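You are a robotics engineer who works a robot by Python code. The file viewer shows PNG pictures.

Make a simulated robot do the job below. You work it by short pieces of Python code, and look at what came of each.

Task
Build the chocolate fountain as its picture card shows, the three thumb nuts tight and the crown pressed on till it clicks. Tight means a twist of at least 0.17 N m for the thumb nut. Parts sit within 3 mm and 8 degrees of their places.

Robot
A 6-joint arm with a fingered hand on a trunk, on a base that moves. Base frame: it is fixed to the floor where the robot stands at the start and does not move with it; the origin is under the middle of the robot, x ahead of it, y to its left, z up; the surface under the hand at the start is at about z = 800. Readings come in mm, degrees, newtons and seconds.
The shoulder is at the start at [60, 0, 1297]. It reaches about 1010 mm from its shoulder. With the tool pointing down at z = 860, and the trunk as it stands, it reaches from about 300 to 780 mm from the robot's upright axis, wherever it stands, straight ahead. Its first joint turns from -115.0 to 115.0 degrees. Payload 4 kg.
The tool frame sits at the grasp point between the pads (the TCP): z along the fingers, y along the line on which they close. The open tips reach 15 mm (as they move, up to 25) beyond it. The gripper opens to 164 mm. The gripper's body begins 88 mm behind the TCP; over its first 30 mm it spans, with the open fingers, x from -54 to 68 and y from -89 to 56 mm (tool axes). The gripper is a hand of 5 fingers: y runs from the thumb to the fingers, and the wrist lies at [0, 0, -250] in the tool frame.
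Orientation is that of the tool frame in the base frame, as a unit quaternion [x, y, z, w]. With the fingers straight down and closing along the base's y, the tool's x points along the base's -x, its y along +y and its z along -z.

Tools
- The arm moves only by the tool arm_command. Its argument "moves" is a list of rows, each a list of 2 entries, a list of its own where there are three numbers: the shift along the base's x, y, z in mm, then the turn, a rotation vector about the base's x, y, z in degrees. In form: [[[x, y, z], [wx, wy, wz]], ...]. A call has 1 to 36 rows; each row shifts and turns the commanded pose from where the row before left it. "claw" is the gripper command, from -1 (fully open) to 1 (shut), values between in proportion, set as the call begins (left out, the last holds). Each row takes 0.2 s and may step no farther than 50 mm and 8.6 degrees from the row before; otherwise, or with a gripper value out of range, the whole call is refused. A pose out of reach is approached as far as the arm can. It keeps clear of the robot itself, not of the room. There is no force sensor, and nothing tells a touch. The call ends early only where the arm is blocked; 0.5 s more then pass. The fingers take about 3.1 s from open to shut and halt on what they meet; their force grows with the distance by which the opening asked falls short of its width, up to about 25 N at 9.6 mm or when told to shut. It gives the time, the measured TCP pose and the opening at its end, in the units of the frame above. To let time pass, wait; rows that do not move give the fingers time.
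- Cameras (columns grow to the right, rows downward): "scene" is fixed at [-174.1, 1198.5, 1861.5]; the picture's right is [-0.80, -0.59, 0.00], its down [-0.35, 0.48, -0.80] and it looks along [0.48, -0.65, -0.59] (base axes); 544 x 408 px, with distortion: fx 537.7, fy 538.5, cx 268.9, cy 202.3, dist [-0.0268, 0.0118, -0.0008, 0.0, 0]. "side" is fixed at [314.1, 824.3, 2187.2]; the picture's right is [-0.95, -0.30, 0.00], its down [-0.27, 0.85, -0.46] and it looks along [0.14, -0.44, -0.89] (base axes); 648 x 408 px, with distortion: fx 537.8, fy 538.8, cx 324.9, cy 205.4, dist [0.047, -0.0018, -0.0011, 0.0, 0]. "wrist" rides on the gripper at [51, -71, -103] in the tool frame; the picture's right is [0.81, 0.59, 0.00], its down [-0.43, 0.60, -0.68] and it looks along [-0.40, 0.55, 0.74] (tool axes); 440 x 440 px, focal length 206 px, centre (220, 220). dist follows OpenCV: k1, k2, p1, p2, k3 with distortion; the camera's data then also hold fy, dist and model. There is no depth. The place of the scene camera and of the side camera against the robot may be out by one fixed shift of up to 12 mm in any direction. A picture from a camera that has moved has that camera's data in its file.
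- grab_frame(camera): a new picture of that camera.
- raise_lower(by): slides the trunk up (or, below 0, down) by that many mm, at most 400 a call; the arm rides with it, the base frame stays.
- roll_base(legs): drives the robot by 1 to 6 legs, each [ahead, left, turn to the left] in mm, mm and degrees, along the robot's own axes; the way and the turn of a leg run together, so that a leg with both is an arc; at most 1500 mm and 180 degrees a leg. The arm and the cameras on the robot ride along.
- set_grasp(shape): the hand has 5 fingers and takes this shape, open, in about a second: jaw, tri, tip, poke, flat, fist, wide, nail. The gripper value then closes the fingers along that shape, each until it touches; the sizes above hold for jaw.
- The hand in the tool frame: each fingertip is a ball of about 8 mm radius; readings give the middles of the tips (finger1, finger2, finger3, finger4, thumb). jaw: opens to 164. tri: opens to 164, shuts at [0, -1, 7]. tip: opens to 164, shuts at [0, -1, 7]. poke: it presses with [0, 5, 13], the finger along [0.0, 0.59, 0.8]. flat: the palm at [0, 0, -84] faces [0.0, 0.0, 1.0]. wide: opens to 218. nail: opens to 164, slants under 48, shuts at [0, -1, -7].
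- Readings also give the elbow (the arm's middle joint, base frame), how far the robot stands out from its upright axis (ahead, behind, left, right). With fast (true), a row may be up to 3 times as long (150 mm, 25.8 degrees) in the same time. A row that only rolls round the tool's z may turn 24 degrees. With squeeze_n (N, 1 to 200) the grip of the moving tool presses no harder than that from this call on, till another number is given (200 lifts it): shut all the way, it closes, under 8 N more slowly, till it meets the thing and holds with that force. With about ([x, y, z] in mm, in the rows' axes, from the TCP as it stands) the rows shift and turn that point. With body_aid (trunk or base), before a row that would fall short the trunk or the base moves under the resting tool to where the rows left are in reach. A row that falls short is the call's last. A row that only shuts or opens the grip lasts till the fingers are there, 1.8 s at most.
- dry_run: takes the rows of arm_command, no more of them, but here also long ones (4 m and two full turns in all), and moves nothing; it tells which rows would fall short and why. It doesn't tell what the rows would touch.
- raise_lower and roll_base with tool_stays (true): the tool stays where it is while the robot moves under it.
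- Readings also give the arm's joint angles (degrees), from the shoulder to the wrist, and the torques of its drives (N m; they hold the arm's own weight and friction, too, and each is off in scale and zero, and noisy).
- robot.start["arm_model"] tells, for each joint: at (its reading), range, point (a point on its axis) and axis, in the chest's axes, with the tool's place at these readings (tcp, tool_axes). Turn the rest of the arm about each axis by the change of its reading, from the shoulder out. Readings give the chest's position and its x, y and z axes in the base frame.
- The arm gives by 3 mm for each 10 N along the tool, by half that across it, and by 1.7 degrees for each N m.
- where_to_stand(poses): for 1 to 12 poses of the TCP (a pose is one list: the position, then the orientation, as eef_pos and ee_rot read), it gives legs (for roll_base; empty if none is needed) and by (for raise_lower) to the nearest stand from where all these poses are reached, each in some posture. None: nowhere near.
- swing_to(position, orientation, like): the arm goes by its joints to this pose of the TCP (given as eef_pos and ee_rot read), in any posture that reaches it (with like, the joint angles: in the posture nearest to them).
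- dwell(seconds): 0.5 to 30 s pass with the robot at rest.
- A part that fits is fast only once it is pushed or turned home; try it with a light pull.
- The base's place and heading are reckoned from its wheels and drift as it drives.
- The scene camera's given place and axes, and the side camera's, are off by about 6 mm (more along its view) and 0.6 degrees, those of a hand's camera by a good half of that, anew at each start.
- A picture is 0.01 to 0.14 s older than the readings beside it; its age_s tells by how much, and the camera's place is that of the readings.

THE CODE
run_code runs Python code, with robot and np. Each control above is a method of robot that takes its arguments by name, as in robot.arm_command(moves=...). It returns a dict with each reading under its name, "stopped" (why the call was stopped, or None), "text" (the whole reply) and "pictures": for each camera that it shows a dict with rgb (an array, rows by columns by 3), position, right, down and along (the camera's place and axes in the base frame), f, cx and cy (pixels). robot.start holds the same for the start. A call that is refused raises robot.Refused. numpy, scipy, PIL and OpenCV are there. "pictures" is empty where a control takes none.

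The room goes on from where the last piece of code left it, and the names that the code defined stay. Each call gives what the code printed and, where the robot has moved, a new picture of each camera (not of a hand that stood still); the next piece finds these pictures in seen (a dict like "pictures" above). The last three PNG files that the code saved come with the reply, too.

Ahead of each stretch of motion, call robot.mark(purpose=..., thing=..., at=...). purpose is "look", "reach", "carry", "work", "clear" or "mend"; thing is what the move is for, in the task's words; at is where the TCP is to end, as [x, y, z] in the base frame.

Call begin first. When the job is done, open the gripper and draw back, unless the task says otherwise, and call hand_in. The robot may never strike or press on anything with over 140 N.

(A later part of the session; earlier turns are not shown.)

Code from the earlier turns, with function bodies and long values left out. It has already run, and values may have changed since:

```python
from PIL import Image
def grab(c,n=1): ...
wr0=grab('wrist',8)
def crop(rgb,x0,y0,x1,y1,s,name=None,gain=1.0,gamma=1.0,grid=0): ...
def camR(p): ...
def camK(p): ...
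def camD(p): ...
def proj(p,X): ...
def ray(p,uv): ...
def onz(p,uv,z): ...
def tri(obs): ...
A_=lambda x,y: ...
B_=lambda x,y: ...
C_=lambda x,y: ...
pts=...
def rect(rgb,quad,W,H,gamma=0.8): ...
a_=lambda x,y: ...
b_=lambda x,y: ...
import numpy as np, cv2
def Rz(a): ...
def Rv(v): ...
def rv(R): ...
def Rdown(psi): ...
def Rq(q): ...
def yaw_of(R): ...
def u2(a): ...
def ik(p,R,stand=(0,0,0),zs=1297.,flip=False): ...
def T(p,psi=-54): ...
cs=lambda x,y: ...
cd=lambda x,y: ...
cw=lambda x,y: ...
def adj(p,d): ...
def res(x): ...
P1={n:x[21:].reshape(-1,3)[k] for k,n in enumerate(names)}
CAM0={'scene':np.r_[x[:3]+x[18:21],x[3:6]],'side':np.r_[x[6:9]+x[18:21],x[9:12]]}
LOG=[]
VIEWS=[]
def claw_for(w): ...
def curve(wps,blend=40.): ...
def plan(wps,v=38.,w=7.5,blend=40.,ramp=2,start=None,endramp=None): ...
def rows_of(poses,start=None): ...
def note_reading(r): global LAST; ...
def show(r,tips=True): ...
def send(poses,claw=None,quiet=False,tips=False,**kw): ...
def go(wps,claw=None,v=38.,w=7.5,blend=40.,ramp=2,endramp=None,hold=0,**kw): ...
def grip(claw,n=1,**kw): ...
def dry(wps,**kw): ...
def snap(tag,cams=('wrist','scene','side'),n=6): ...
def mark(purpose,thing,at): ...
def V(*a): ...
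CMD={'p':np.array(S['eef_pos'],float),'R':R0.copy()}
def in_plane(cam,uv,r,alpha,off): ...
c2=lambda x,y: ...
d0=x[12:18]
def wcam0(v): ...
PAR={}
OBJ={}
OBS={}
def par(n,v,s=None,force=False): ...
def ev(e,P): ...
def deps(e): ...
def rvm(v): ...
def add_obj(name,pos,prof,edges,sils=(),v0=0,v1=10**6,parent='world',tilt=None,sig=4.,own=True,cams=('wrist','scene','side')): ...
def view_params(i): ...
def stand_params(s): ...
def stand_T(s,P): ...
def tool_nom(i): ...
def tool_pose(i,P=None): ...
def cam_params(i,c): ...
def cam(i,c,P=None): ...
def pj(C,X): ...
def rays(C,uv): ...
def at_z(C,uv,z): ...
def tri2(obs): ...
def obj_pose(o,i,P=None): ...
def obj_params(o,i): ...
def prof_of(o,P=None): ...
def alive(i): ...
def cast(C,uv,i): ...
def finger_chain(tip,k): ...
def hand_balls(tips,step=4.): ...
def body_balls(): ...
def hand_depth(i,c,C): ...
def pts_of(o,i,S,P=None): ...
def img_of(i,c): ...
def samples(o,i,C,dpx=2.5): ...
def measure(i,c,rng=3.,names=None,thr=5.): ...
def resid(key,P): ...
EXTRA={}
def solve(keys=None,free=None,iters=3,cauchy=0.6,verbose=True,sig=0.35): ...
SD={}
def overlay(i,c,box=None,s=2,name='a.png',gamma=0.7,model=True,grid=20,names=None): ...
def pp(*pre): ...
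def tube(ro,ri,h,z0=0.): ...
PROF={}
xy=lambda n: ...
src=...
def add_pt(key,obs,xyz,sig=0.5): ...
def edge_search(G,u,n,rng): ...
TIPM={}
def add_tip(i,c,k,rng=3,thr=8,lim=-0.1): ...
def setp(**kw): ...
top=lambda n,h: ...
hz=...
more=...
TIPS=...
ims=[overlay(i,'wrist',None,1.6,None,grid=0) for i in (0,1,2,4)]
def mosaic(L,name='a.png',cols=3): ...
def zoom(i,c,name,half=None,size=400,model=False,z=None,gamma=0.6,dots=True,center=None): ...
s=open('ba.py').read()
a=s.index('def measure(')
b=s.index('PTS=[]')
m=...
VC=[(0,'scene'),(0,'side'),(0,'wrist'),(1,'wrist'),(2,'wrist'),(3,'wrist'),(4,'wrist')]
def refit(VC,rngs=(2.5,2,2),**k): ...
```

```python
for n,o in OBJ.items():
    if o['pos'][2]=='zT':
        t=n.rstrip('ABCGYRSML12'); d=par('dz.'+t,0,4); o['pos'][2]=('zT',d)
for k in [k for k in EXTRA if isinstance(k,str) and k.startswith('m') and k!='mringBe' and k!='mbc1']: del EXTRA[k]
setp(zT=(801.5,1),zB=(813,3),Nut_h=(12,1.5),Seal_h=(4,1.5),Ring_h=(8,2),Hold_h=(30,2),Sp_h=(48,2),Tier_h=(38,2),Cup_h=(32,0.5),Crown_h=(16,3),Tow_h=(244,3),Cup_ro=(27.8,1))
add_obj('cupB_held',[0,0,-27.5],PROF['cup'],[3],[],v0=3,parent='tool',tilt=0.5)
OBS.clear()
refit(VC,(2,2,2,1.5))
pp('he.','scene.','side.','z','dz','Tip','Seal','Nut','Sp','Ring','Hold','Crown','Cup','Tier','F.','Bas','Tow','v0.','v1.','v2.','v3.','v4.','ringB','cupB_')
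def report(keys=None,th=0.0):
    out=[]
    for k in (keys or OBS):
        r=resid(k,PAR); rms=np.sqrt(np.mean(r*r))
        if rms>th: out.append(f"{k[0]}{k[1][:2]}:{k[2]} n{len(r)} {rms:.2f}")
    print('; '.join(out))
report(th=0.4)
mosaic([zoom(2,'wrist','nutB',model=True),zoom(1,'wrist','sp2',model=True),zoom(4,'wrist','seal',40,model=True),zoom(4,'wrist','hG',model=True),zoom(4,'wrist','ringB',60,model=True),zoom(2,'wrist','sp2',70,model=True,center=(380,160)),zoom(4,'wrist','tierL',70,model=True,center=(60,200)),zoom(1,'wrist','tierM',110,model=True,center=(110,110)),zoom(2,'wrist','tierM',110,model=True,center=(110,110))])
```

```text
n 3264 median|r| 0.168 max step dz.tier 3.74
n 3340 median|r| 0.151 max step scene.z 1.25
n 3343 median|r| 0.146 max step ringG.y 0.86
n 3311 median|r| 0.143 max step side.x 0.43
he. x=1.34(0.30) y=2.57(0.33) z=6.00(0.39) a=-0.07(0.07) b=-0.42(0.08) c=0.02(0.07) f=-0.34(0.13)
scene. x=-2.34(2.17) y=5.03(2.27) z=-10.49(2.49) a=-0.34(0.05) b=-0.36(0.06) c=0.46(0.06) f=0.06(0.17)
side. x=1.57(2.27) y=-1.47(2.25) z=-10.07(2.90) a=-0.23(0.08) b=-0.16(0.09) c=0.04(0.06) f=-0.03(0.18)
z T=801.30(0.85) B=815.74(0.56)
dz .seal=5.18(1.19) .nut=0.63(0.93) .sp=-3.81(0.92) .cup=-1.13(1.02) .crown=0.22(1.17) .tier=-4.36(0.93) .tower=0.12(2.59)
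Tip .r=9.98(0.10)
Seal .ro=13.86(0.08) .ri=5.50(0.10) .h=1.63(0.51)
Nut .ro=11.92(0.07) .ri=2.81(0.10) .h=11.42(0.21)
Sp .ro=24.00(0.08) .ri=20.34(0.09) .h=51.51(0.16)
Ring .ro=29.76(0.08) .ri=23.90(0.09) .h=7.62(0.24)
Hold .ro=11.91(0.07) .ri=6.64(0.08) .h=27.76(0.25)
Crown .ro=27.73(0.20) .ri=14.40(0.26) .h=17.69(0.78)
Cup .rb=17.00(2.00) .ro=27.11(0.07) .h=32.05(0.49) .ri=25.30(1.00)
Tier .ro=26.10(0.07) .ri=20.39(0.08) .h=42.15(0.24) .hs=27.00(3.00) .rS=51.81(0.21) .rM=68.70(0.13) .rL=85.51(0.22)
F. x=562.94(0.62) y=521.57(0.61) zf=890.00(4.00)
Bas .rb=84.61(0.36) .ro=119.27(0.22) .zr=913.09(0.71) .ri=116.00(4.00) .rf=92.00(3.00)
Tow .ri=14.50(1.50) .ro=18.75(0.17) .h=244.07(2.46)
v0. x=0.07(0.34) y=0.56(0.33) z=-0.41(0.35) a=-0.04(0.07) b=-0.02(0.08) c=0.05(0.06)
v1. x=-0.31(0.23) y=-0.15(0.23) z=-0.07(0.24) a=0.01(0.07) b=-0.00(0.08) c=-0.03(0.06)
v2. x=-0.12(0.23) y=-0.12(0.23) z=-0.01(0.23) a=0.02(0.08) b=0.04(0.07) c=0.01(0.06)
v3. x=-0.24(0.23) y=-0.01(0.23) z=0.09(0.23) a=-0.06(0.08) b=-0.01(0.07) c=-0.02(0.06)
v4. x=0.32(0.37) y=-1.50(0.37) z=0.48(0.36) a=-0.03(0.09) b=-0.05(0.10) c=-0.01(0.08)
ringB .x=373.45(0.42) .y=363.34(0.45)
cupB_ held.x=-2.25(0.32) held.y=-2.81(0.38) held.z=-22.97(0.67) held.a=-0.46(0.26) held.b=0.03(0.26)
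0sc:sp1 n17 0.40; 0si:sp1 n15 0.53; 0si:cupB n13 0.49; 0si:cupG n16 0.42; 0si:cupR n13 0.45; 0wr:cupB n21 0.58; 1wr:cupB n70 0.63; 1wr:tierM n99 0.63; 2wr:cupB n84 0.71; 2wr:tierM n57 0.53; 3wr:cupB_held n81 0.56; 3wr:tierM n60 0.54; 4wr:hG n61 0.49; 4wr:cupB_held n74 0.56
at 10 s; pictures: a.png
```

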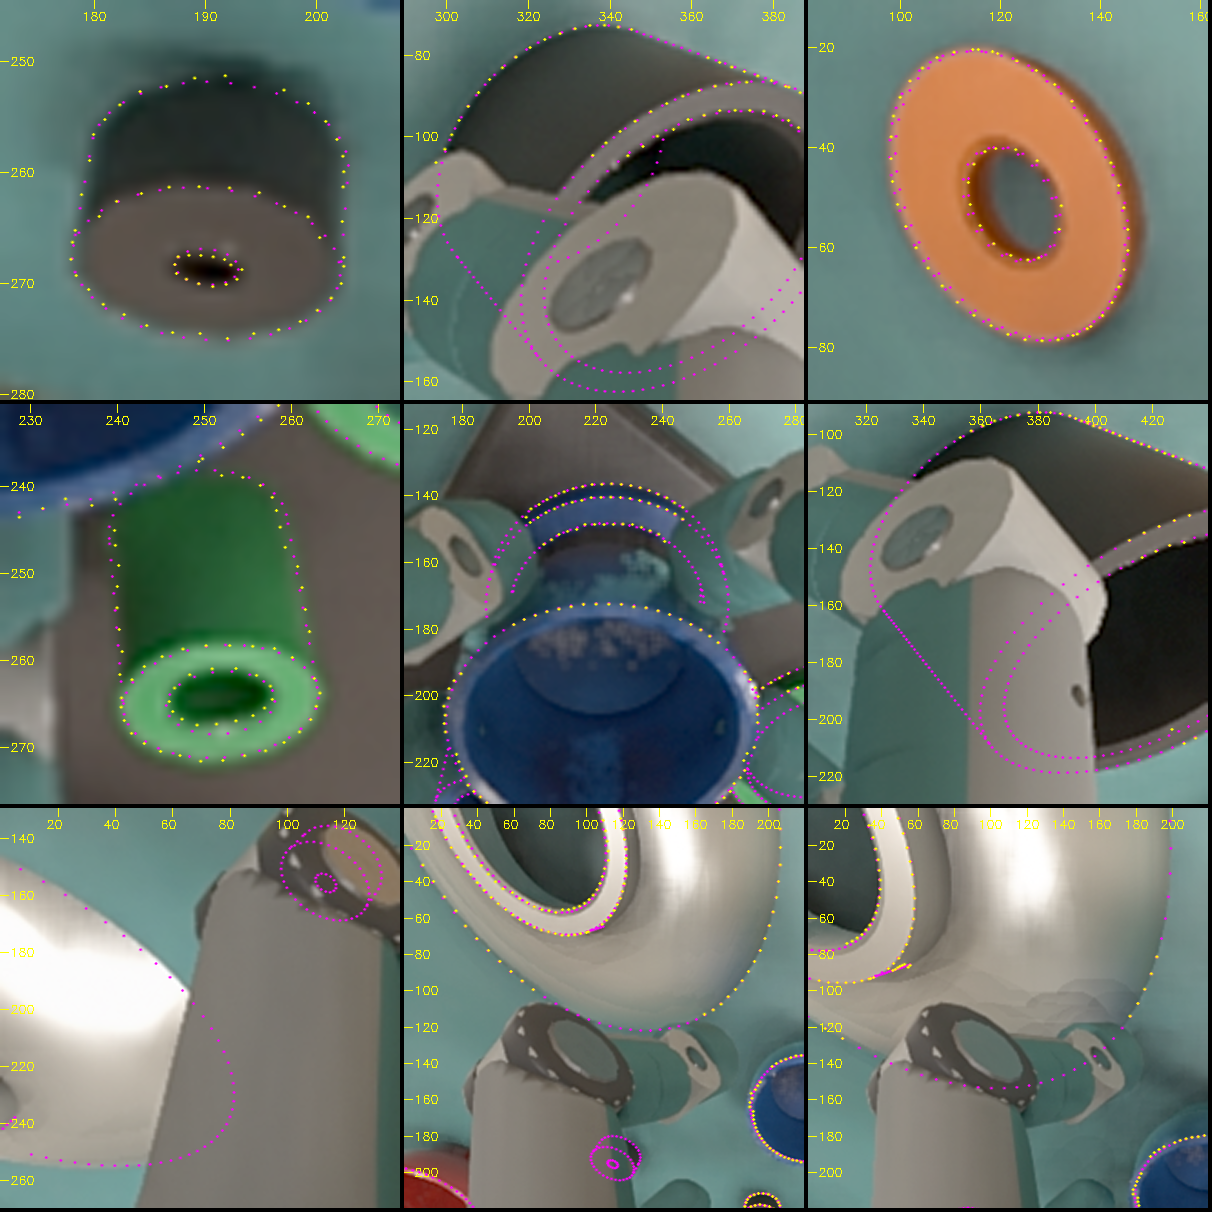

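```python
def line_edge(i,c,p0,p1,rng=4,n=40):
    p0,p1=np.array(p0,float),np.array(p1,float); s=np.linspace(0,1,n)[:,None]; u=p0+(p1-p0)*s; t=(p1-p0)/np.linalg.norm(p1-p0); nn=np.tile([t[1],-t[0]],(n,1))
    off,st=edge_search(img_of(i,c),u,nn,rng); return u+off[:,None]*nn,off,st
m,off,st=line_edge(4,'wrist',(190,4),(436,245),5,50); print(off.round(1)); print(st.round())
crop(VIEWS[4]['wrist']['rgb'],170,0,440,270,4,'a.png',gamma=0.8,grid=20)
crop(VIEWS[2]['wrist']['rgb'],150,130,300,290,6,'b.png',gamma=0.6,grid=20)
```

```text
[ 1.5  1.4  1.6  1.5  1.5  1.5  1.4  1.4  1.4  1.5  1.5  1.6  1.5  1.6  1.6  1.5  1.6  1.6  1.6  1.6  1.5  1.5  1.5  1.6  1.5  1.7  2.7 -3.7  4.1  4.1 -2.5
 -1.4  2.5  4.3  4.7  2.8  1.9  1.7  1.9  1.7  1.5  1.7  1.6  1.5  1.4  1.3  1.5  1.3  1.3  1. ]
[ 56.  56.  69.  84.  96.  91.  99. 123. 118. 134. 110. 114. 114. 115. 125. 129. 101. 115. 110. 113. 115. 103.  98.  91.  78.  77.  47.   3.   1.  32.   6.
  95. 106. 113.  97.  76.  75.  62.  63.  62.  51.  49.  49.  40.  41.  37.  38.  35.  38.  41.]
at 10 s; pictures: a.png, b.png
```

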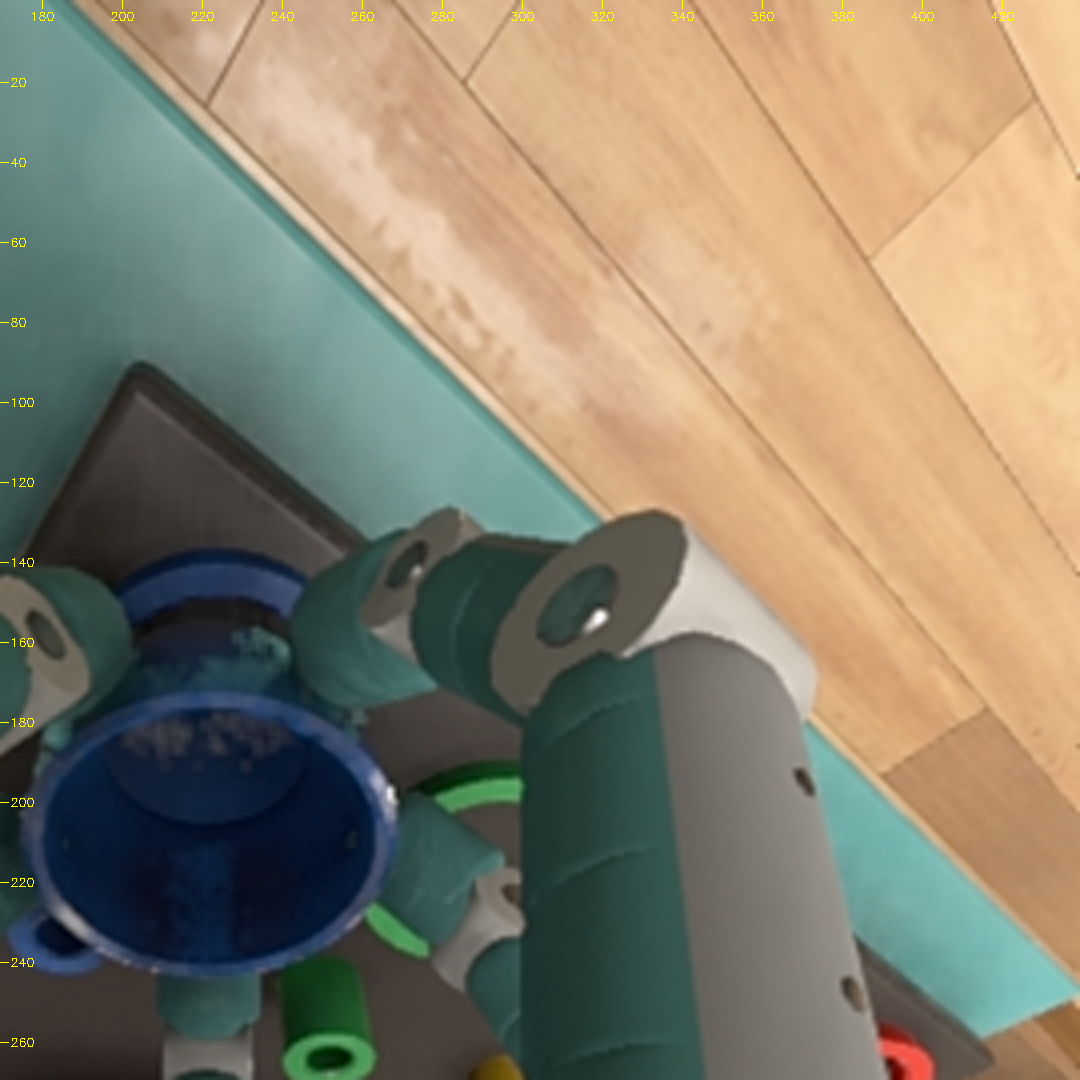

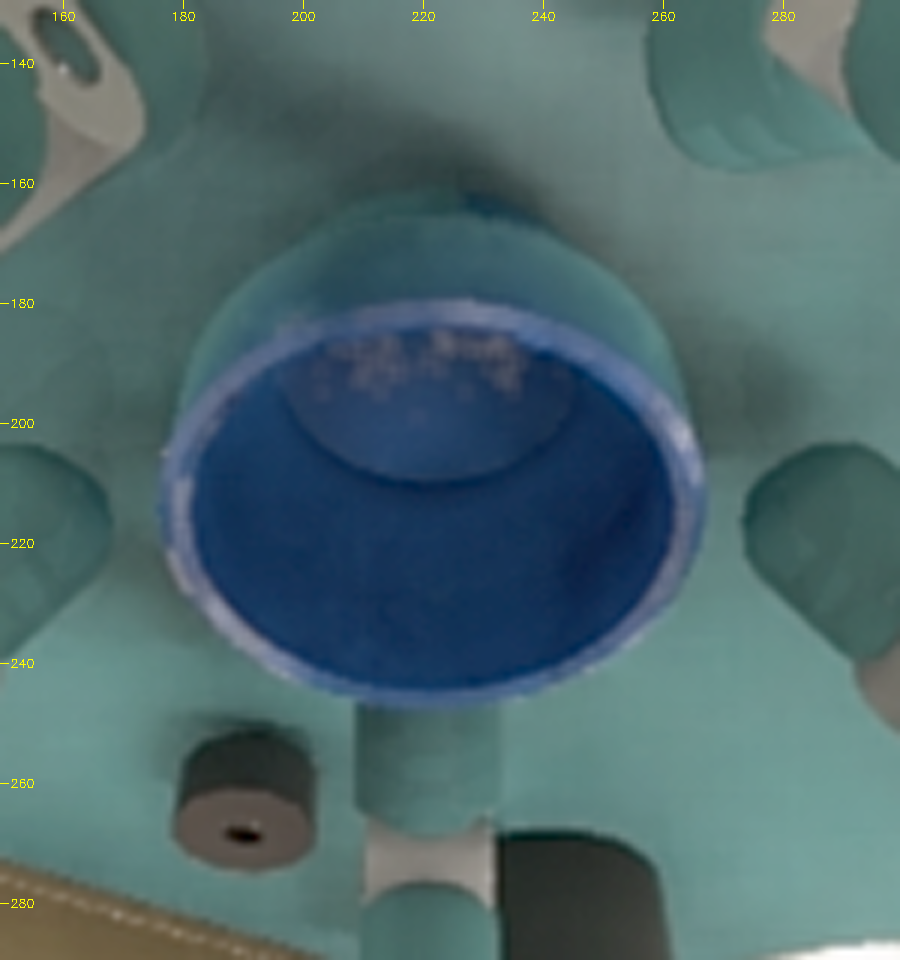

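```python
for k in [k for k in EXTRA if k[0]=='tip' and k[2]=='wrist' and k[3]!=2]: del EXTRA[k]
EXTRA.pop('mringBe',None); EXTRA.pop('mbc1',None)
setp(Seal_h=(5,1.0),Cup_ro=(28,1),Cup_ri=(25.3,1),Tip_r=(8.5,0.7)); PAR['dz.seal']=2
for n,o in OBJ.items():
    if n.startswith('cup'): o['edges']=[3,4]; o['force']={'scene':[],'side':[]}
add_obj('cupB_held',[0,0,-26],PROF['cup'],[3,4],[],v0=3,parent='tool',tilt=1.0)
OBS.clear()
refit(VC,(2.5,2,2,1.5))
pp('he.','scene.','side.','z','dz','Tip','Seal','Nut','Sp','Ring','Hold','Crown','Cup','Tier','F.','Bas','Tow','v0.','v1.','v2.','v3.','v4.','ringB','cupB')
report(th=0.4)
mosaic([zoom(1,'wrist','cupB',model=True),zoom(2,'wrist','cupB',model=True),zoom(3,'wrist','cupB_held',model=True),zoom(4,'wrist','cupB_held',model=True),zoom(4,'wrist','seal',40,model=True),zoom(4,'wrist','hG',model=True)])
```

```text
n 3604 median|r| 0.157 max step Seal.h 3.44
n 3587 median|r| 0.156 max step scene.z 0.71
n 3587 median|r| 0.155 max step cupY.y 0.48
n 3504 median|r| 0.146 max step cupB_held.z 0.55
he. x=0.89(0.38) y=1.95(0.40) z=4.70(0.63) a=-0.09(0.07) b=-0.37(0.08) c=-0.02(0.08) f=-0.18(0.14)
scene. x=-3.57(2.18) y=4.26(2.31) z=-11.88(2.66) a=-0.39(0.05) b=-0.38(0.07) c=0.50(0.06) f=-0.00(0.17)
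side. x=1.99(2.37) y=-2.40(2.32) z=-9.41(2.96) a=-0.22(0.09) b=-0.10(0.09) c=0.09(0.06) f=-0.01(0.18)
z T=801.36(0.85) B=815.56(0.61)
dz .seal=4.39(1.18) .nut=0.76(0.95) .sp=-3.50(0.94) .cup=-0.33(1.09) .crown=0.39(1.18) .tier=-4.06(0.94) .tower=0.13(2.59)
Tip .r=10.19(0.15)
Seal .ro=13.81(0.08) .ri=5.58(0.10) .h=2.33(0.50)
Nut .ro=11.92(0.07) .ri=2.81(0.10) .h=11.45(0.21)
Sp .ro=24.11(0.07) .ri=20.45(0.08) .h=51.47(0.16)
Ring .ro=29.76(0.08) .ri=23.90(0.09) .h=7.75(0.25)
Hold .ro=11.91(0.07) .ri=6.60(0.08) .h=27.81(0.26)
Crown .ro=27.72(0.20) .ri=14.39(0.26) .h=17.68(0.78)
Cup .rb=17.00(2.00) .ro=27.27(0.11) .h=32.01(0.49) .ri=24.75(0.11)
Tier .ro=26.08(0.07) .ri=20.36(0.08) .h=42.09(0.24) .hs=27.00(3.00) .rS=51.79(0.21) .rM=68.74(0.14) .rL=85.58(0.22)
F. x=562.30(0.66) y=520.95(0.65) zf=890.00(4.00)
Bas .rb=84.72(0.36) .ro=119.29(0.22) .zr=913.01(0.74) .ri=116.00(4.00) .rf=92.00(3.00)
Tow .ri=14.50(1.50) .ro=18.76(0.17) .h=244.07(2.46)
v0. x=0.04(0.35) y=0.25(0.34) z=0.03(0.37) a=-0.04(0.07) b=-0.01(0.07) c=0.04(0.06)
v1. x=-0.30(0.23) y=-0.06(0.23) z=-0.09(0.24) a=0.03(0.07) b=-0.07(0.08) c=-0.04(0.06)
v2. x=-0.07(0.23) y=0.08(0.24) z=-0.03(0.24) a=0.01(0.08) b=-0.01(0.07) c=0.00(0.06)
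v3. x=-0.17(0.23) y=0.17(0.24) z=0.05(0.24) a=-0.05(0.08) b=-0.05(0.07) c=-0.02(0.06)
v4. x=0.37(0.38) y=-1.32(0.38) z=0.12(0.36) a=0.01(0.09) b=0.10(0.09) c=-0.03(0.07)
ringB .x=372.82(0.47) .y=362.56(0.52)
cupB .x=501.70(0.44) .y=-16.21(0.45) _held.x=-1.20(0.44) _held.y=-2.10(0.53) _held.z=-24.76(0.78) _held.a=0.31(0.30) _held.b=-0.69(0.31)
0si:sp1 n13 0.46; 0wr:cupB n21 0.56; 1wr:cupB n126 0.80; 1wr:tierM n99 0.65; 2wr:cupB n139 0.79; 2wr:tierM n57 0.53; 3wr:cupB_held n165 0.47; 3wr:tierM n63 0.61; 4wr:hB n16 0.40; 4wr:ringG n11 0.53; 4wr:hG n63 0.48; 4wr:cupB_held n158 0.55; 4wr:tierL n3 0.73
at 10 s; pictures: a.png
```

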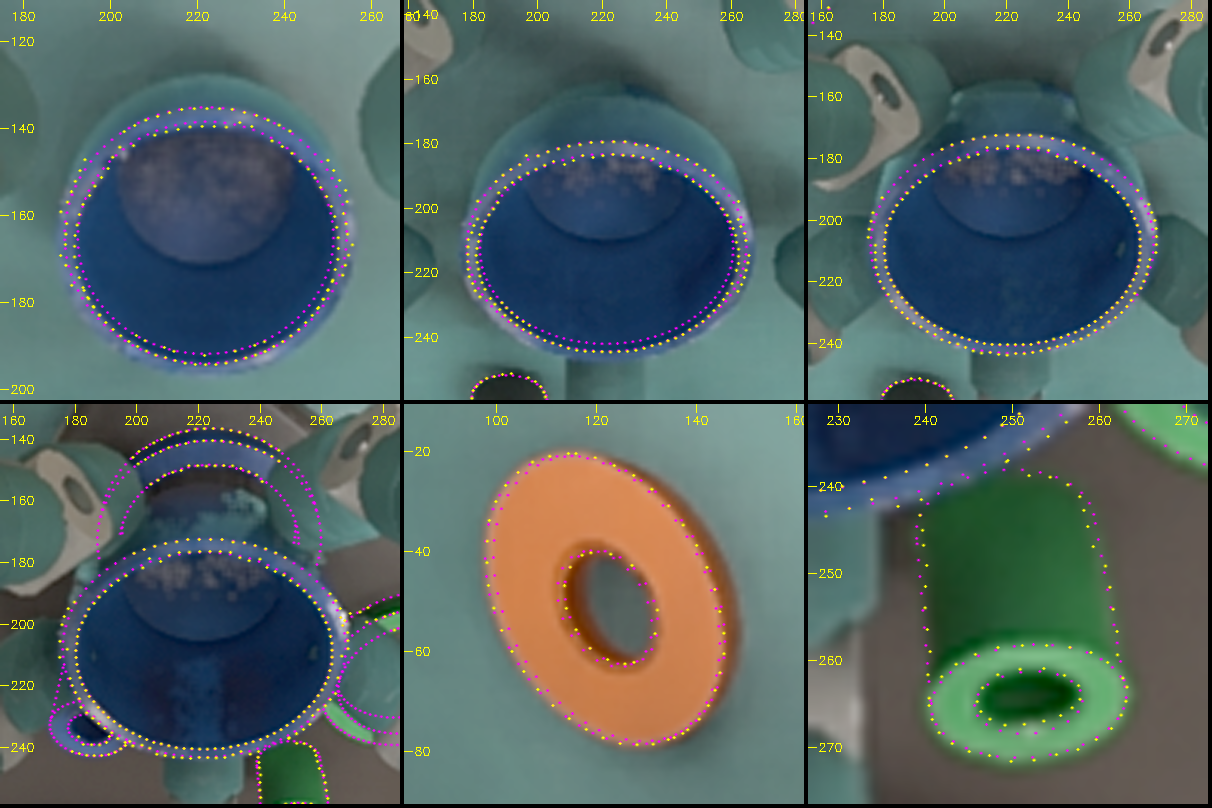

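```python
def raw(i,c,cx,cy,half,size=400,gamma=0.6,gain=1.0,auto=True):
    d=VIEWS[i][c]; G=np.asarray(d.get('f32',d['rgb']),np.float32); H,W=G.shape[:2]
    x0=int(np.clip(cx-half,0,W-2*half)); y0=int(np.clip(cy-half,0,H-2*half))
    if auto:
        a=G[y0:y0+2*half,x0:x0+2*half]; lo,hi=np.percentile(a,[0.3,99.7]); G=np.clip((G-lo)/(hi-lo)*255,0,255)
    return crop(G,x0,y0,x0+2*half,y0+2*half,size/(2*half),None,gain,gamma,grid=10 if half<40 else 20)
def rawo(i,c,n,half,dz=6,**k):
    R,p=obj_pose(OBJ[n],i); u=pj(cam(i,c),p+V(0,0,dz))[0]; return raw(i,c,u[0],u[1],half,**k)
mosaic([rawo(2,'wrist','nutB',20),rawo(1,'wrist','nutB',18),rawo(0,'wrist','nutA',12),rawo(0,'scene','nutC',10),rawo(0,'scene','nutA',10),rawo(0,'scene','seal',10),rawo(0,'side','nutC',10),rawo(4,'wrist','seal',36,gamma=1),rawo(0,'wrist','crown',12)])
```

```text
at 10 s; pictures: a.png
```

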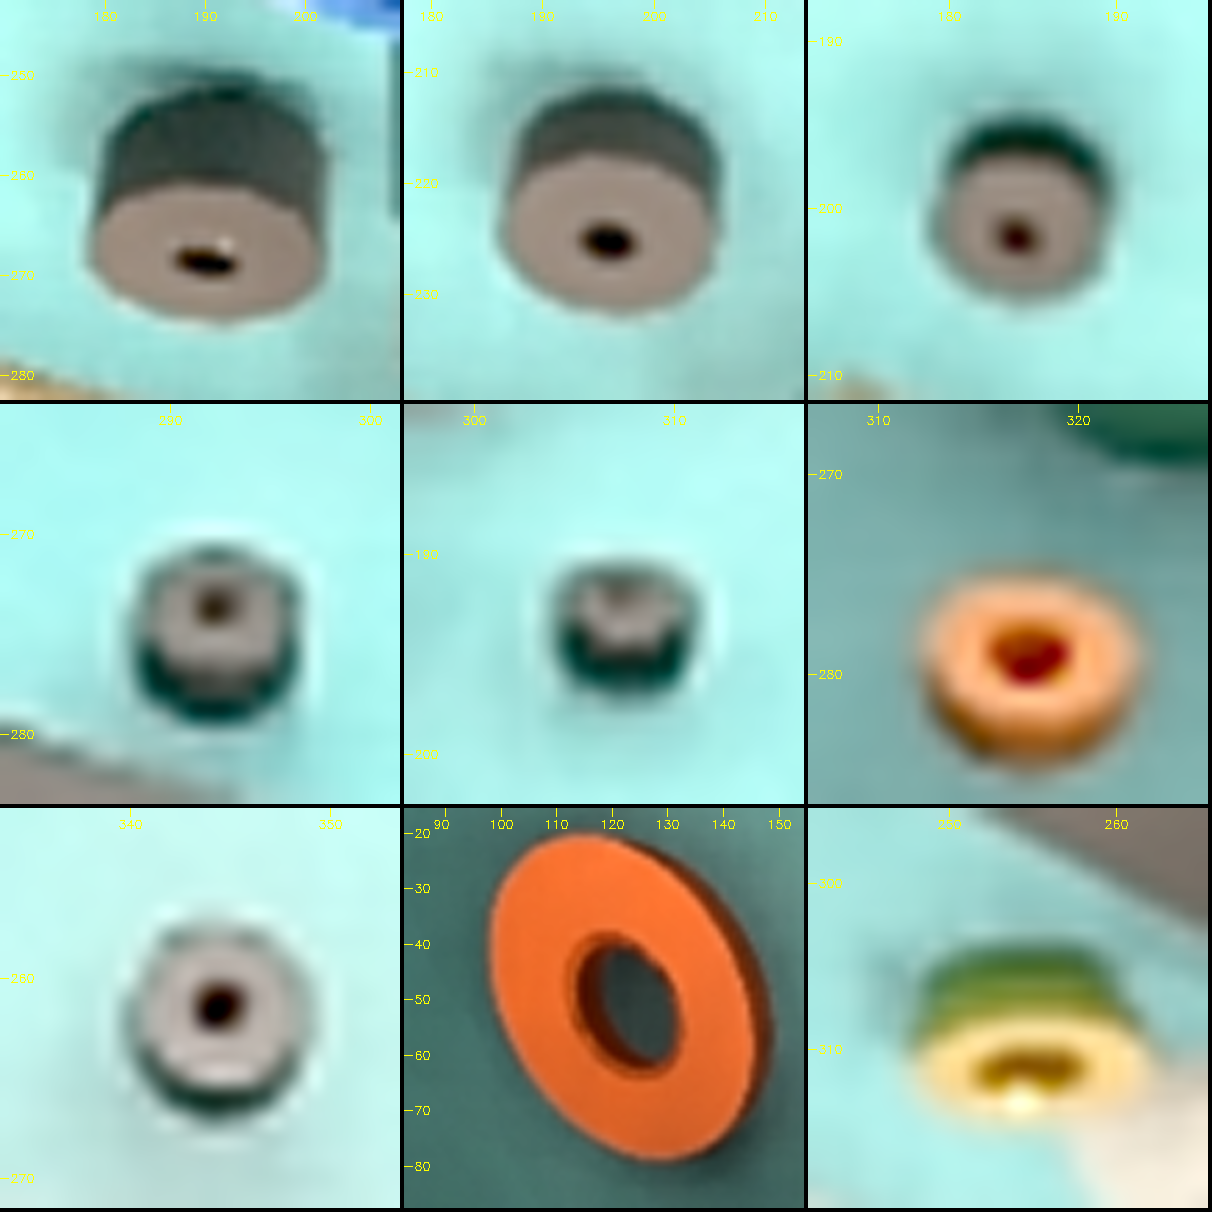

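```python
for n,o in OBJ.items():
    if isinstance(o['pos'][2],tuple) and o['pos'][2][0]=='zT': o['pos'][2]='zT'
setp(zT=(797.7,1.5),Nut_h=(16,1.5),Nut_hn=(4,1.5),Seal_h=(8,0.7),Seal_ro=(14,0.3),Seal_ri=(5.3,0.5),Seal_rc=(6.1,0.5),Cup_h=(35,1.5),Cup_ro=(28,0.2),Cup_ri=(25.5,0.2),Crown_h=(22,2),Tow_h=(248,3),Tier_h=(42,1),Sp_h=(52,1),Tip_r=(9.5,0.7))
PROF['nut']=[('Nut.ri',0),(7,0),(7,'Nut.hn'),('Nut.ro','Nut.hn'),('Nut.ro','Nut.h'),('Nut.ri','Nut.h')]
for n in ('nutA','nutB','nutC'): OBJ[n].update(prof=PROF['nut'],edges=[3,4,5],sils=[3])
PROF['seal']=[('Seal.ri',0),('Seal.ro',0),('Seal.ro','Seal.h'),('Seal.rc','Seal.h'),('Seal.ri',('Seal.h',-0.8))]
OBJ['seal'].update(prof=PROF['seal'],edges=[0,1,2,3],force={'scene':[2,3],'side':[2,3]})
OBS.clear()
add_pt('mseal',[(4,'wrist',(122.2,50.6))],('seal.x','seal.y',('zT','Seal.h')),0.1)
add_pt('mcupB',[(1,'wrist',(222.5,168.5)),(2,'wrist',(222,216))],('cupB.x','cupB.y',('zT','Cup.h')),0.5)
add_obj('cupB_held',[0,0,-29.5],PROF['cup'],[3,4],[],v0=3,parent='tool',tilt=1.0)
for i,c in VC: measure(i,c,2 if c=='wrist' else 1.2,names=[n for n in OBJ if n[:3] not in('cup','sea')])
solve(); del EXTRA['mseal'],EXTRA['mcupB']
refit(VC,(1.5,1.5,1.5))
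pp('he.','scene.','side.','z','Tip','Seal','Nut','Sp','Ring','Hold','Crown','Cup','Tier','F.','Bas','Tow','v0.','v1.','v2.','v3.','v4.','ringB','cupB')
report(th=0.4)
mosaic([zoom(1,'wrist','cupB',model=True),zoom(2,'wrist','cupB',model=True),zoom(3,'wrist','cupB_held',model=True),zoom(4,'wrist','cupB_held',model=True),zoom(4,'wrist','seal',40,model=True),zoom(4,'wrist','hG',model=True)])
```

```text
n 2820 median|r| 0.133 max step side.y 1.17
n 3567 median|r| 0.154 max step cupR.x 1.55
n 3571 median|r| 0.15 max step cupB_held.z 0.56
n 3560 median|r| 0.15 max step cupB_held.z 0.4
he. x=0.98(0.38) y=1.81(0.40) z=4.46(0.62) a=-0.11(0.07) b=-0.41(0.08) c=-0.10(0.08) f=-0.14(0.14)
scene. x=-3.40(2.15) y=5.64(2.29) z=-12.14(2.59) a=-0.41(0.05) b=-0.39(0.07) c=0.47(0.06) f=-0.03(0.17)
side. x=2.18(2.30) y=-0.28(2.26) z=-8.98(2.93) a=-0.28(0.08) b=-0.10(0.09) c=0.06(0.06) f=0.01(0.18)
z T=797.54(0.49) B=815.05(0.59)
Tip .r=10.25(0.15)
Seal .ro=14.07(0.07) .ri=5.67(0.17) .h=9.10(0.35) .rc=5.88(0.14)
Nut .ro=11.95(0.06) .ri=2.83(0.09) .h=15.93(0.21) .hn=4.67(0.27)
Sp .ro=24.13(0.07) .ri=20.47(0.08) .h=51.57(0.14)
Ring .ro=29.81(0.08) .ri=23.92(0.09) .h=7.70(0.25)
Hold .ro=11.91(0.07) .ri=6.67(0.08) .h=28.05(0.26)
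Crown .ro=27.61(0.20) .ri=14.40(0.26) .h=21.45(0.50)
Cup .rb=17.00(2.00) .ro=27.65(0.09) .h=34.28(0.40) .ri=25.11(0.09)
Tier .ro=26.10(0.07) .ri=20.38(0.08) .h=41.84(0.18) .hs=27.00(3.00) .rS=51.78(0.21) .rM=68.75(0.13) .rL=85.36(0.21)
F. x=562.52(0.65) y=521.37(0.64) zf=890.00(4.00)
Bas .rb=84.48(0.35) .ro=119.36(0.21) .zr=912.83(0.73) .ri=116.00(4.00) .rf=92.00(3.00)
Tow .ri=14.50(1.50) .ro=18.73(0.17) .h=248.02(1.21)
v0. x=-0.04(0.35) y=0.32(0.34) z=0.27(0.37) a=-0.06(0.07) b=0.04(0.07) c=0.03(0.06)
v1. x=-0.27(0.23) y=-0.11(0.23) z=-0.15(0.24) a=0.07(0.07) b=-0.04(0.08) c=-0.04(0.06)
v2. x=-0.03(0.23) y=0.03(0.23) z=-0.14(0.24) a=0.00(0.07) b=-0.02(0.07) c=-0.00(0.06)
v3. x=-0.11(0.23) y=0.12(0.23) z=-0.07(0.24) a=-0.04(0.08) b=-0.04(0.07) c=-0.02(0.06)
v4. x=0.27(0.38) y=-1.31(0.37) z=0.16(0.36) a=-0.03(0.09) b=0.00(0.10) c=-0.01(0.07)
ringB .x=372.92(0.47) .y=362.60(0.51)
cupB .x=502.06(0.43) .y=-15.43(0.44) _held.x=-0.54(0.44) _held.y=-1.32(0.53) _held.z=-28.32(0.58) _held.a=0.29(0.30) _held.b=-0.79(0.31)
0si:sp1 n14 0.44; 0wr:cupB n21 0.68; 0wr:crown n27 0.53; 1wr:cupB n131 0.82; 1wr:tierM n100 0.66; 2wr:cupB n137 0.76; 2wr:tierM n58 0.58; 3wr:cupB_held n164 0.47; 3wr:tierM n63 0.58; 4wr:ringG n12 0.61; 4wr:hG n62 0.49; 4wr:cupB_held n158 0.56; 4wr:tierL n3 0.76
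at 10 s; pictures: a.png
```

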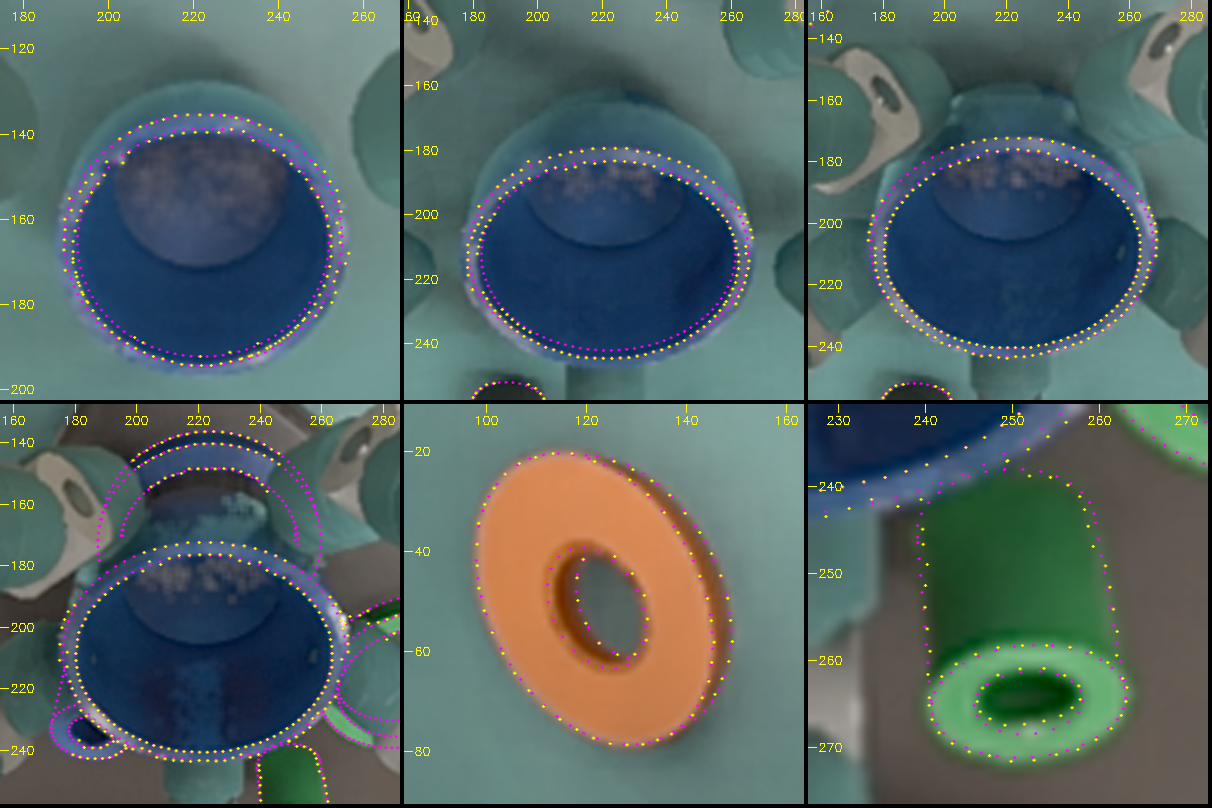

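```python
def track():
    for i,vv in enumerate(VIEWS):
        if 'wrist' not in vv or f'v{i}.x' not in SD: continue
        Rt,pt=tool_pose(i); Rs,ts=stand_T(vv['stand'],PAR); pt=Rs.T@(pt-ts); Rt=Rs.T@Rt; r=vv['r']
        print(i,vv['tag'],'true-cmd',(pt-r['cmd_p']).round(2),rv(Rt@r['cmd_R'].T).round(2),'eef-cmd',(np.array(r['eef_pos'])-r['cmd_p']).round(1),rv(Rq(r['ee_rot'])@r['cmd_R'].T).round(2))
track()
OFF=V(-1.0,-0.9,0)
CMD['p']=CMD['p']+OFF
for l in LOG: l['cmd_p']=l['cmd_p']+OFF
def P_(n,z=0): return V(PAR[n+'.x'],PAR[n+'.y'],z)
p=P_('ringB')+V(0,-0.3,0)
r=go([(p+V(0,0,862),Rdown(-8),5),(p+V(0,0,845.5),Rdown(-8))],v=12,ramp=1,tips=True)
v=snap('ringB_down')
crop(v['wrist']['rgb'],120,100,320,300,4,'a.png',gamma=0.6,grid=20)
```

```text
0 start true-cmd [-0.1   0.42  0.37] [-0.06  0.27 -0.08] eef-cmd [0. 0. 0.] [ 0.    0.23 -0.11]
1 cupB_hover true-cmd [-0.96 -0.09  0.03] [0.16 0.01 0.11] eef-cmd [-0.7  0.4  0.4] [ 0.11 -0.01  0.2 ]
2 cupB_down true-cmd [-1.61 -0.65  0.82] [0.14 0.05 0.11] eef-cmd [-1.3 -0.9  0.6] [ 0.11 -0.01  0.2 ]
3 cupB_grip true-cmd [-1.51 -0.56  0.59] [0.1  0.04 0.09] eef-cmd [-1.1 -0.9  0.3] [ 0.11 -0.01  0.2 ]
4 ringB_hover true-cmd [-1.92 -1.45 -0.29] [0.14 0.11 0.08] eef-cmd [-1.5 -1.  -1. ] [ 0.23 -0.02  0.09]
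t=10.6 pos=[372.6, 362.0, 846.4] d=[-0.3, -0.3, 0.9] dR=[0.11, -0.01, 0.2] yaw=-7.8 w=52.0 q=[-49.1, 54.6, 0.0, 106.8, 0.4, 18.4, -33.4] tq=[1.99, -21.68, 0.85, -4.06, -0.16, -0.19, -0.05] zs=1296.1 
   tips [[32.8, -9.6, 5.9], [19.5, 27.9, 5.6], [-20.6, 28.5, 5.9], [-32.5, -9.8, 5.8], [0.2, -33.1, 5.8]]
at 11 s; pictures: scene, wrist, side, a.png
```

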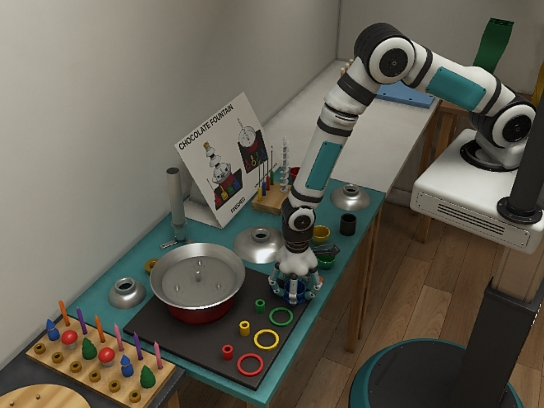

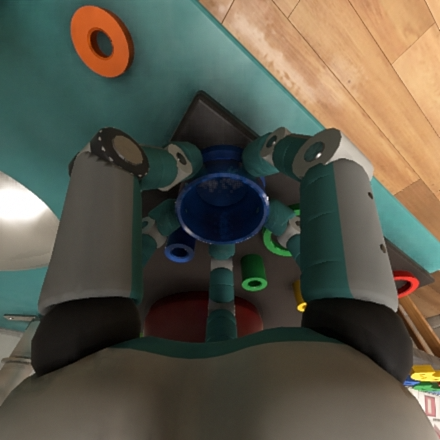

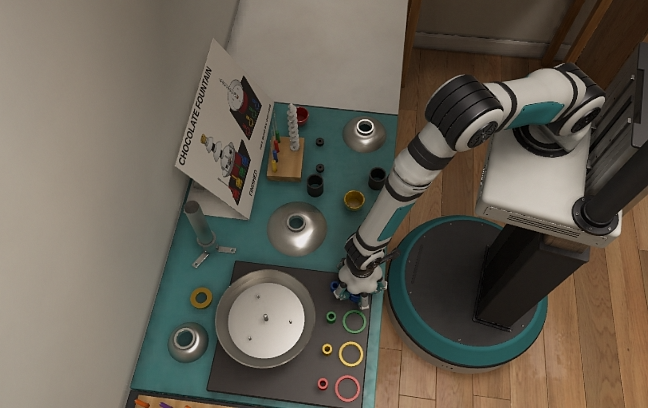

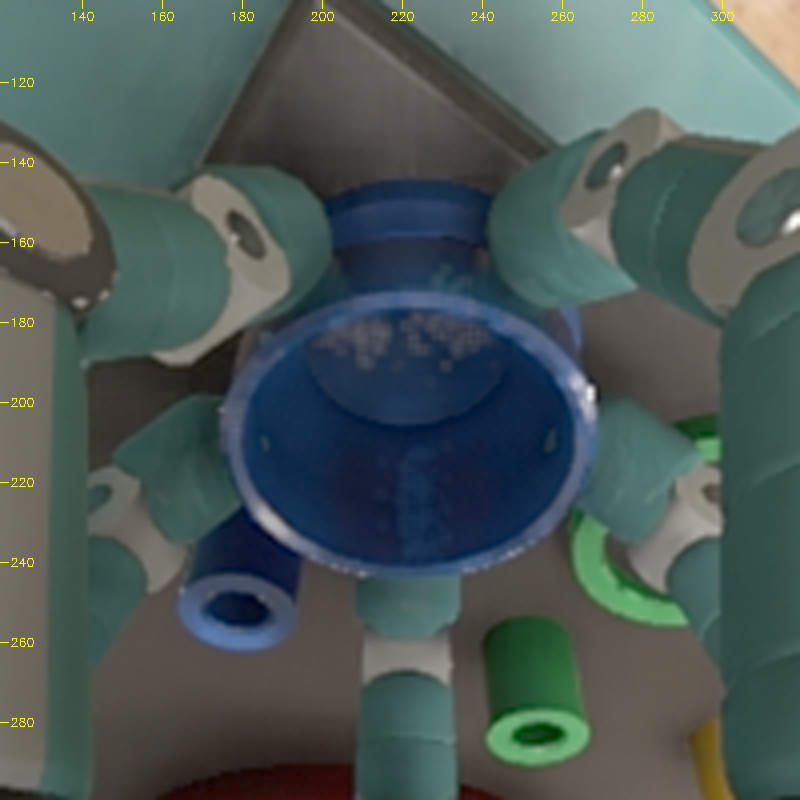

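```python
for n,o in OBJ.items():
    if n.startswith('cup'): o['edges']=[3]; o.pop('force',None)
OBS_={k:OBS.pop(k) for k in list(OBS) if k[2].startswith('cup')}
setp(Cup_ro=(27.8,0.5),Cup_h=(35,1))
mark('clear','blue cup',[373,362,895])
grip(claw_for(76),tips=False)
v=snap('ringB_open',cams=('wrist',)); i=len(VIEWS)-1
OBJ['cupB_held']['v1']=i
add_obj('cupB2',[373,362.5,'zB'],PROF['cup'],[3],[],v0=i)
pG=P_('cupG'); print(pG)
mark('reach','green cup',pG+V(0,0,829))
r=go([(p+V(0,0,900),Rdown(-8),35),(pG+V(0,0,900),Rdown(-80),25),(pG+V(0,0,872),Rdown(-80))],w=8.4)
v=snap('cupG_hover')
def upd(new,rngs=(3,2,2),**k):
    global VC
    VC+= [x for x in new if x not in VC]
    refit(new,rngs,**k)
upd([(5,'wrist'),(6,'wrist'),(7,'wrist'),(7,'scene'),(7,'side')])
refit(VC,(1.5,))
pp('he.','z','cupG','cupB2','ringB','ringG'); track(); report(th=0.5)
overlay(7,'wrist',None,2,'a.png');
```

```text
t=11.9 pos=[372.1, 363.0, 847.1] d=[-0.8, 0.7, 1.6] dR=[0.11, -0.01, 0.2] yaw=-7.8 w=74.8 q=[-49.0, 54.7, 0.0, 106.8, 0.3, 18.3, -33.4] tq=[0.85, -22.95, 0.07, -4.39, -0.08, 0.08, 0.04] zs=1296.0 
[383.58 192.84   0.  ]
t=14.9 pos=[382.4, 193.3, 873.1] d=[-1.2, 0.5, 1.1] dR=[-0.24, -0.1, -0.18] yaw=-80.2 w=75.3 q=[-30.8, 45.0, 0.0, 126.6, -1.2, 8.4, 22.2] tq=[0.91, -19.31, 0.55, -2.53, -0.07, -0.08, 0.03] zs=1296.0 
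n 5470 median|r| 0.153 max step side.z 2.66
n 5514 median|r| 0.142 max step cupR.y 1.57
n 5542 median|r| 0.139 max step cupG.x 0.9
n 5960 median|r| 0.145 max step cupR.y 1.19
he. x=0.85(0.30) y=1.96(0.36) z=5.04(0.49) a=-0.06(0.06) b=-0.41(0.06) c=-0.00(0.06) f=-0.25(0.12)
z T=797.32(0.46) B=814.96(0.47)
cupG .x=385.82(0.31) .y=192.59(0.32)
cupB2 .x=374.59(0.35) .y=362.48(0.35)
ringB .x=373.01(0.33) .y=364.01(0.33)
ringG .x=358.74(0.36) .y=444.59(0.39)
0 start true-cmd [0.88 1.34 0.55] [-0.03  0.21 -0.04] eef-cmd [1.  0.9 0. ] [ 0.    0.23 -0.11]
1 cupB_hover true-cmd [0.07 1.01 0.29] [0.2  0.   0.16] eef-cmd [0.3 1.3 0.4] [ 0.11 -0.01  0.2 ]
2 cupB_down true-cmd [-0.66  0.47  1.  ] [0.15 0.04 0.15] eef-cmd [-0.3  0.   0.6] [ 0.11 -0.01  0.2 ]
3 cupB_grip true-cmd [-0.59  0.57  0.79] [0.1  0.02 0.13] eef-cmd [-0.1  0.   0.3] [ 0.11 -0.01  0.2 ]
4 ringB_hover true-cmd [-0.95  0.49  0.01] [0.2  0.28 0.13] eef-cmd [-0.5 -0.1 -1. ] [ 0.23 -0.02  0.09]
5 ringB_down true-cmd [-0.57  0.41  1.23] [0.13 0.08 0.09] eef-cmd [-0.3 -0.3  0.9] [ 0.11 -0.01  0.2 ]
6 ringB_open true-cmd [-0.34 -0.17  0.49] [0.07 0.07 0.03] eef-cmd [-0.8  0.7  1.6] [ 0.11 -0.01  0.2 ]
7 cupG_hover true-cmd [-0.02  0.45  1.52] [-0.22 -0.02 -0.2 ] eef-cmd [-1.2  0.5  1.1] [-0.24 -0.1  -0.18]
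0si:cupY n16 0.55; 0si:cupR n12 0.64; 0wr:cupB n22 0.64; 0wr:cupR n5 0.63; 0wr:crown n27 0.54; 1wr:cupB n71 0.63; 1wr:tierM n99 0.66; 2wr:cupB n73 0.92; 2wr:tierM n57 0.54; 3wr:cupB_held n76 0.57; 3wr:tierM n62 0.58; 4wr:tierL n3 0.50; 5wr:hB n48 0.50; 6wr:hB n65 0.52; 6wr:ringG n58 0.74; 6wr:cupB2 n79 0.80; 7wr:cupG n78 0.65; 7wr:cupY n30 0.51; 7si:sp1 n16 0.53; 7si:cupY n7 0.58; 7si:cupR n12 0.65
at 15 s; pictures: scene, wrist, side, a.png
```

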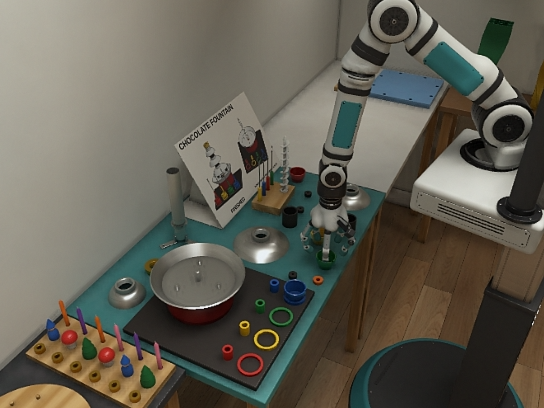

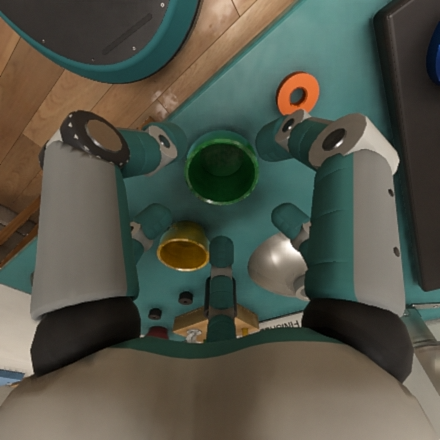

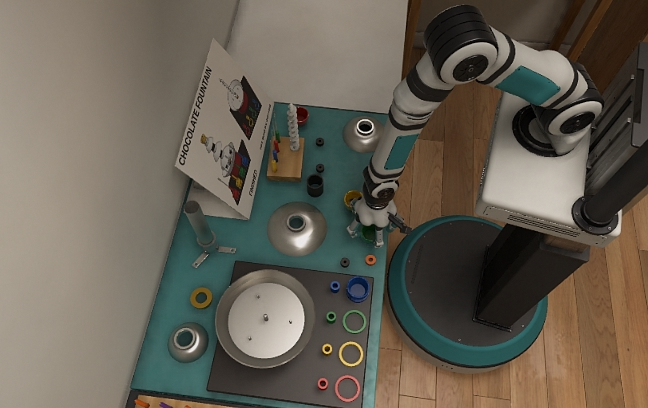

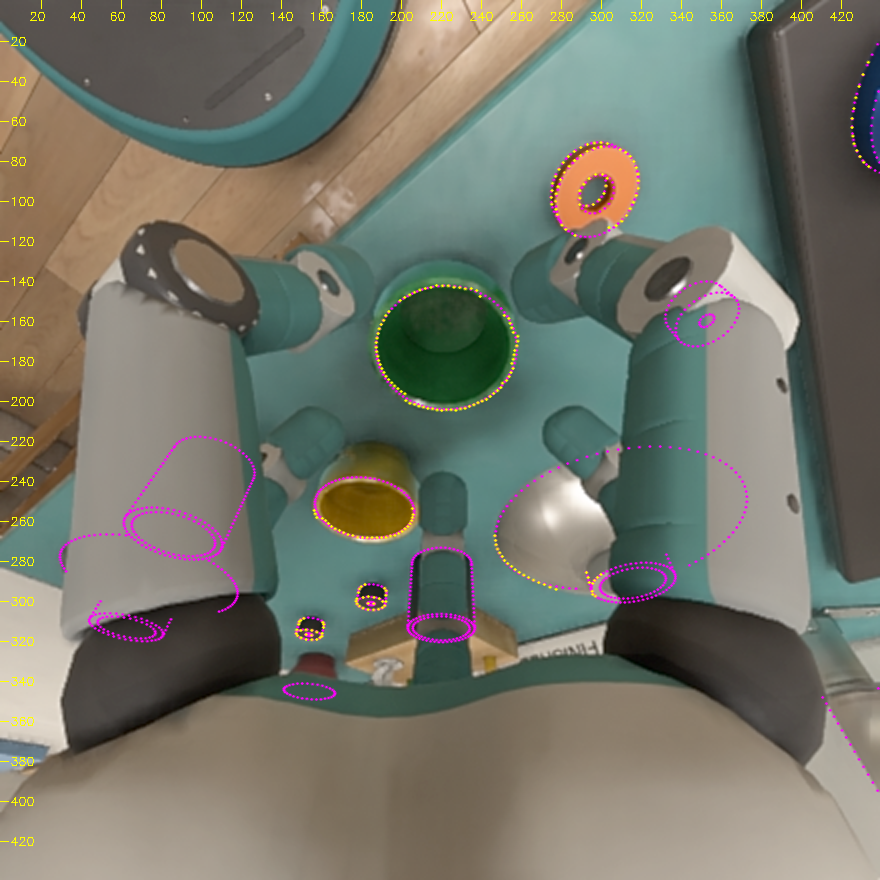

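```python
s=open('ba.py').read()
a=s.index('def measure('); b=s.index('PTS=[]')
m=s[a:b].replace("        fo=o.get('force'","        if o.get('depthonly'): ok=vis&(np.abs(T[1]-T[2])>4)&(np.abs(T[0]-T[3])>4)\n        fo=o.get('force'")
exec(m); open('ba.py','w').write(s[:a]+m+s[b:])
setp(Cup_rm=(26.7,0.6),Cup_h=(35,1.0)); rho=1.25
PROF['cup']=[(0,0),(17,0),(19,4),(24,13),(('Cup.rm',0.2),('Cup.h',-10))]+[(('Cup.rm',rho*np.cos(a)),('Cup.h',-rho+rho*np.sin(a))) for a in np.radians([0,45,90,135,180])]+[(24,22),(21,12),(16,5),(0,5)]
for n,o in OBJ.items():
    if n.startswith('cup'): o.update(prof=PROF['cup'],edges=[5,6,7,8,9],depthonly=True)
for k in list(OBS):
    if k[2].startswith('cup'): del OBS[k]
def refit_obj(names,VC_,rngs=(2,1.5,1.5),shape=(),**k):
    for rng in rngs:
        for i,c in VC_: measure(i,c,rng if c=='wrist' else rng*0.7,names=names)
        keys=[kk for kk in OBS if kk[2] in names]
        solve(keys,free=lambda n:n.split('.')[0] in names or n.split('.')[0] in shape,verbose=False,**k)
cn=[n for n in OBJ if n.startswith('cup')]
refit_obj(cn,VC,shape=('Cup',)); refit(VC,(1.5,))
pp('he.','z','Cup','cup','ringB','ringG'); report(th=0.5)
mosaic([zoom(2,'wrist','cupB',45,z=30,model=False),zoom(5,'wrist','cupB_held',50,z=30),zoom(6,'wrist','cupB2',60,z=25,model=True),zoom(7,'wrist','cupG',45,z=30),zoom(7,'side','cupB2',18,model=True),zoom(7,'scene','cupB2',18,model=True)])
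```

```text
n 6790 median|r| 0.158 max step scene.z 3.54
he. x=0.84(0.30) y=2.10(0.35) z=5.18(0.49) a=-0.04(0.06) b=-0.42(0.06) c=0.00(0.06) f=-0.25(0.12)
z T=797.19(0.46) B=814.91(0.47)
Cup .rb=17.00(2.00) .ro=27.66(0.06) .h=35.70(0.14) .ri=25.50(0.20) .rm=25.77(0.04)
cup B.x=502.47(0.33) B.y=-15.29(0.31) G.x=382.96(0.30) G.y=193.17(0.30) Y.x=455.67(0.31) Y.y=109.90(0.31) R.x=701.45(0.47) R.y=-126.71(0.44) B_held.x=-1.77(0.33) B_held.y=-2.08(0.39) B_held.z=-26.50(0.49) B_held.a=1.83(0.28) B_held.b=0.49(0.26) B2.x=374.30(0.34) B2.y=362.36(0.34)
ringB .x=373.19(0.32) .y=364.12(0.33)
ringG .x=358.90(0.36) .y=444.71(0.38)
0wr:crown n27 0.54; 1wr:cupB n111 0.54; 1wr:tierM n99 0.68; 2wr:cupB n112 0.76; 2wr:tierM n56 0.50; 3wr:cupB_held n107 0.69; 3wr:tierM n60 0.57; 4wr:ringG n12 0.57; 4wr:cupB_held n111 0.54; 5wr:cupB_held n111 0.66; 6wr:ringG n59 0.78; 6wr:cupB2 n95 0.95; 7wr:cupG n112 0.70; 7si:sp1 n15 0.52
at 15 s; pictures: a.png
```

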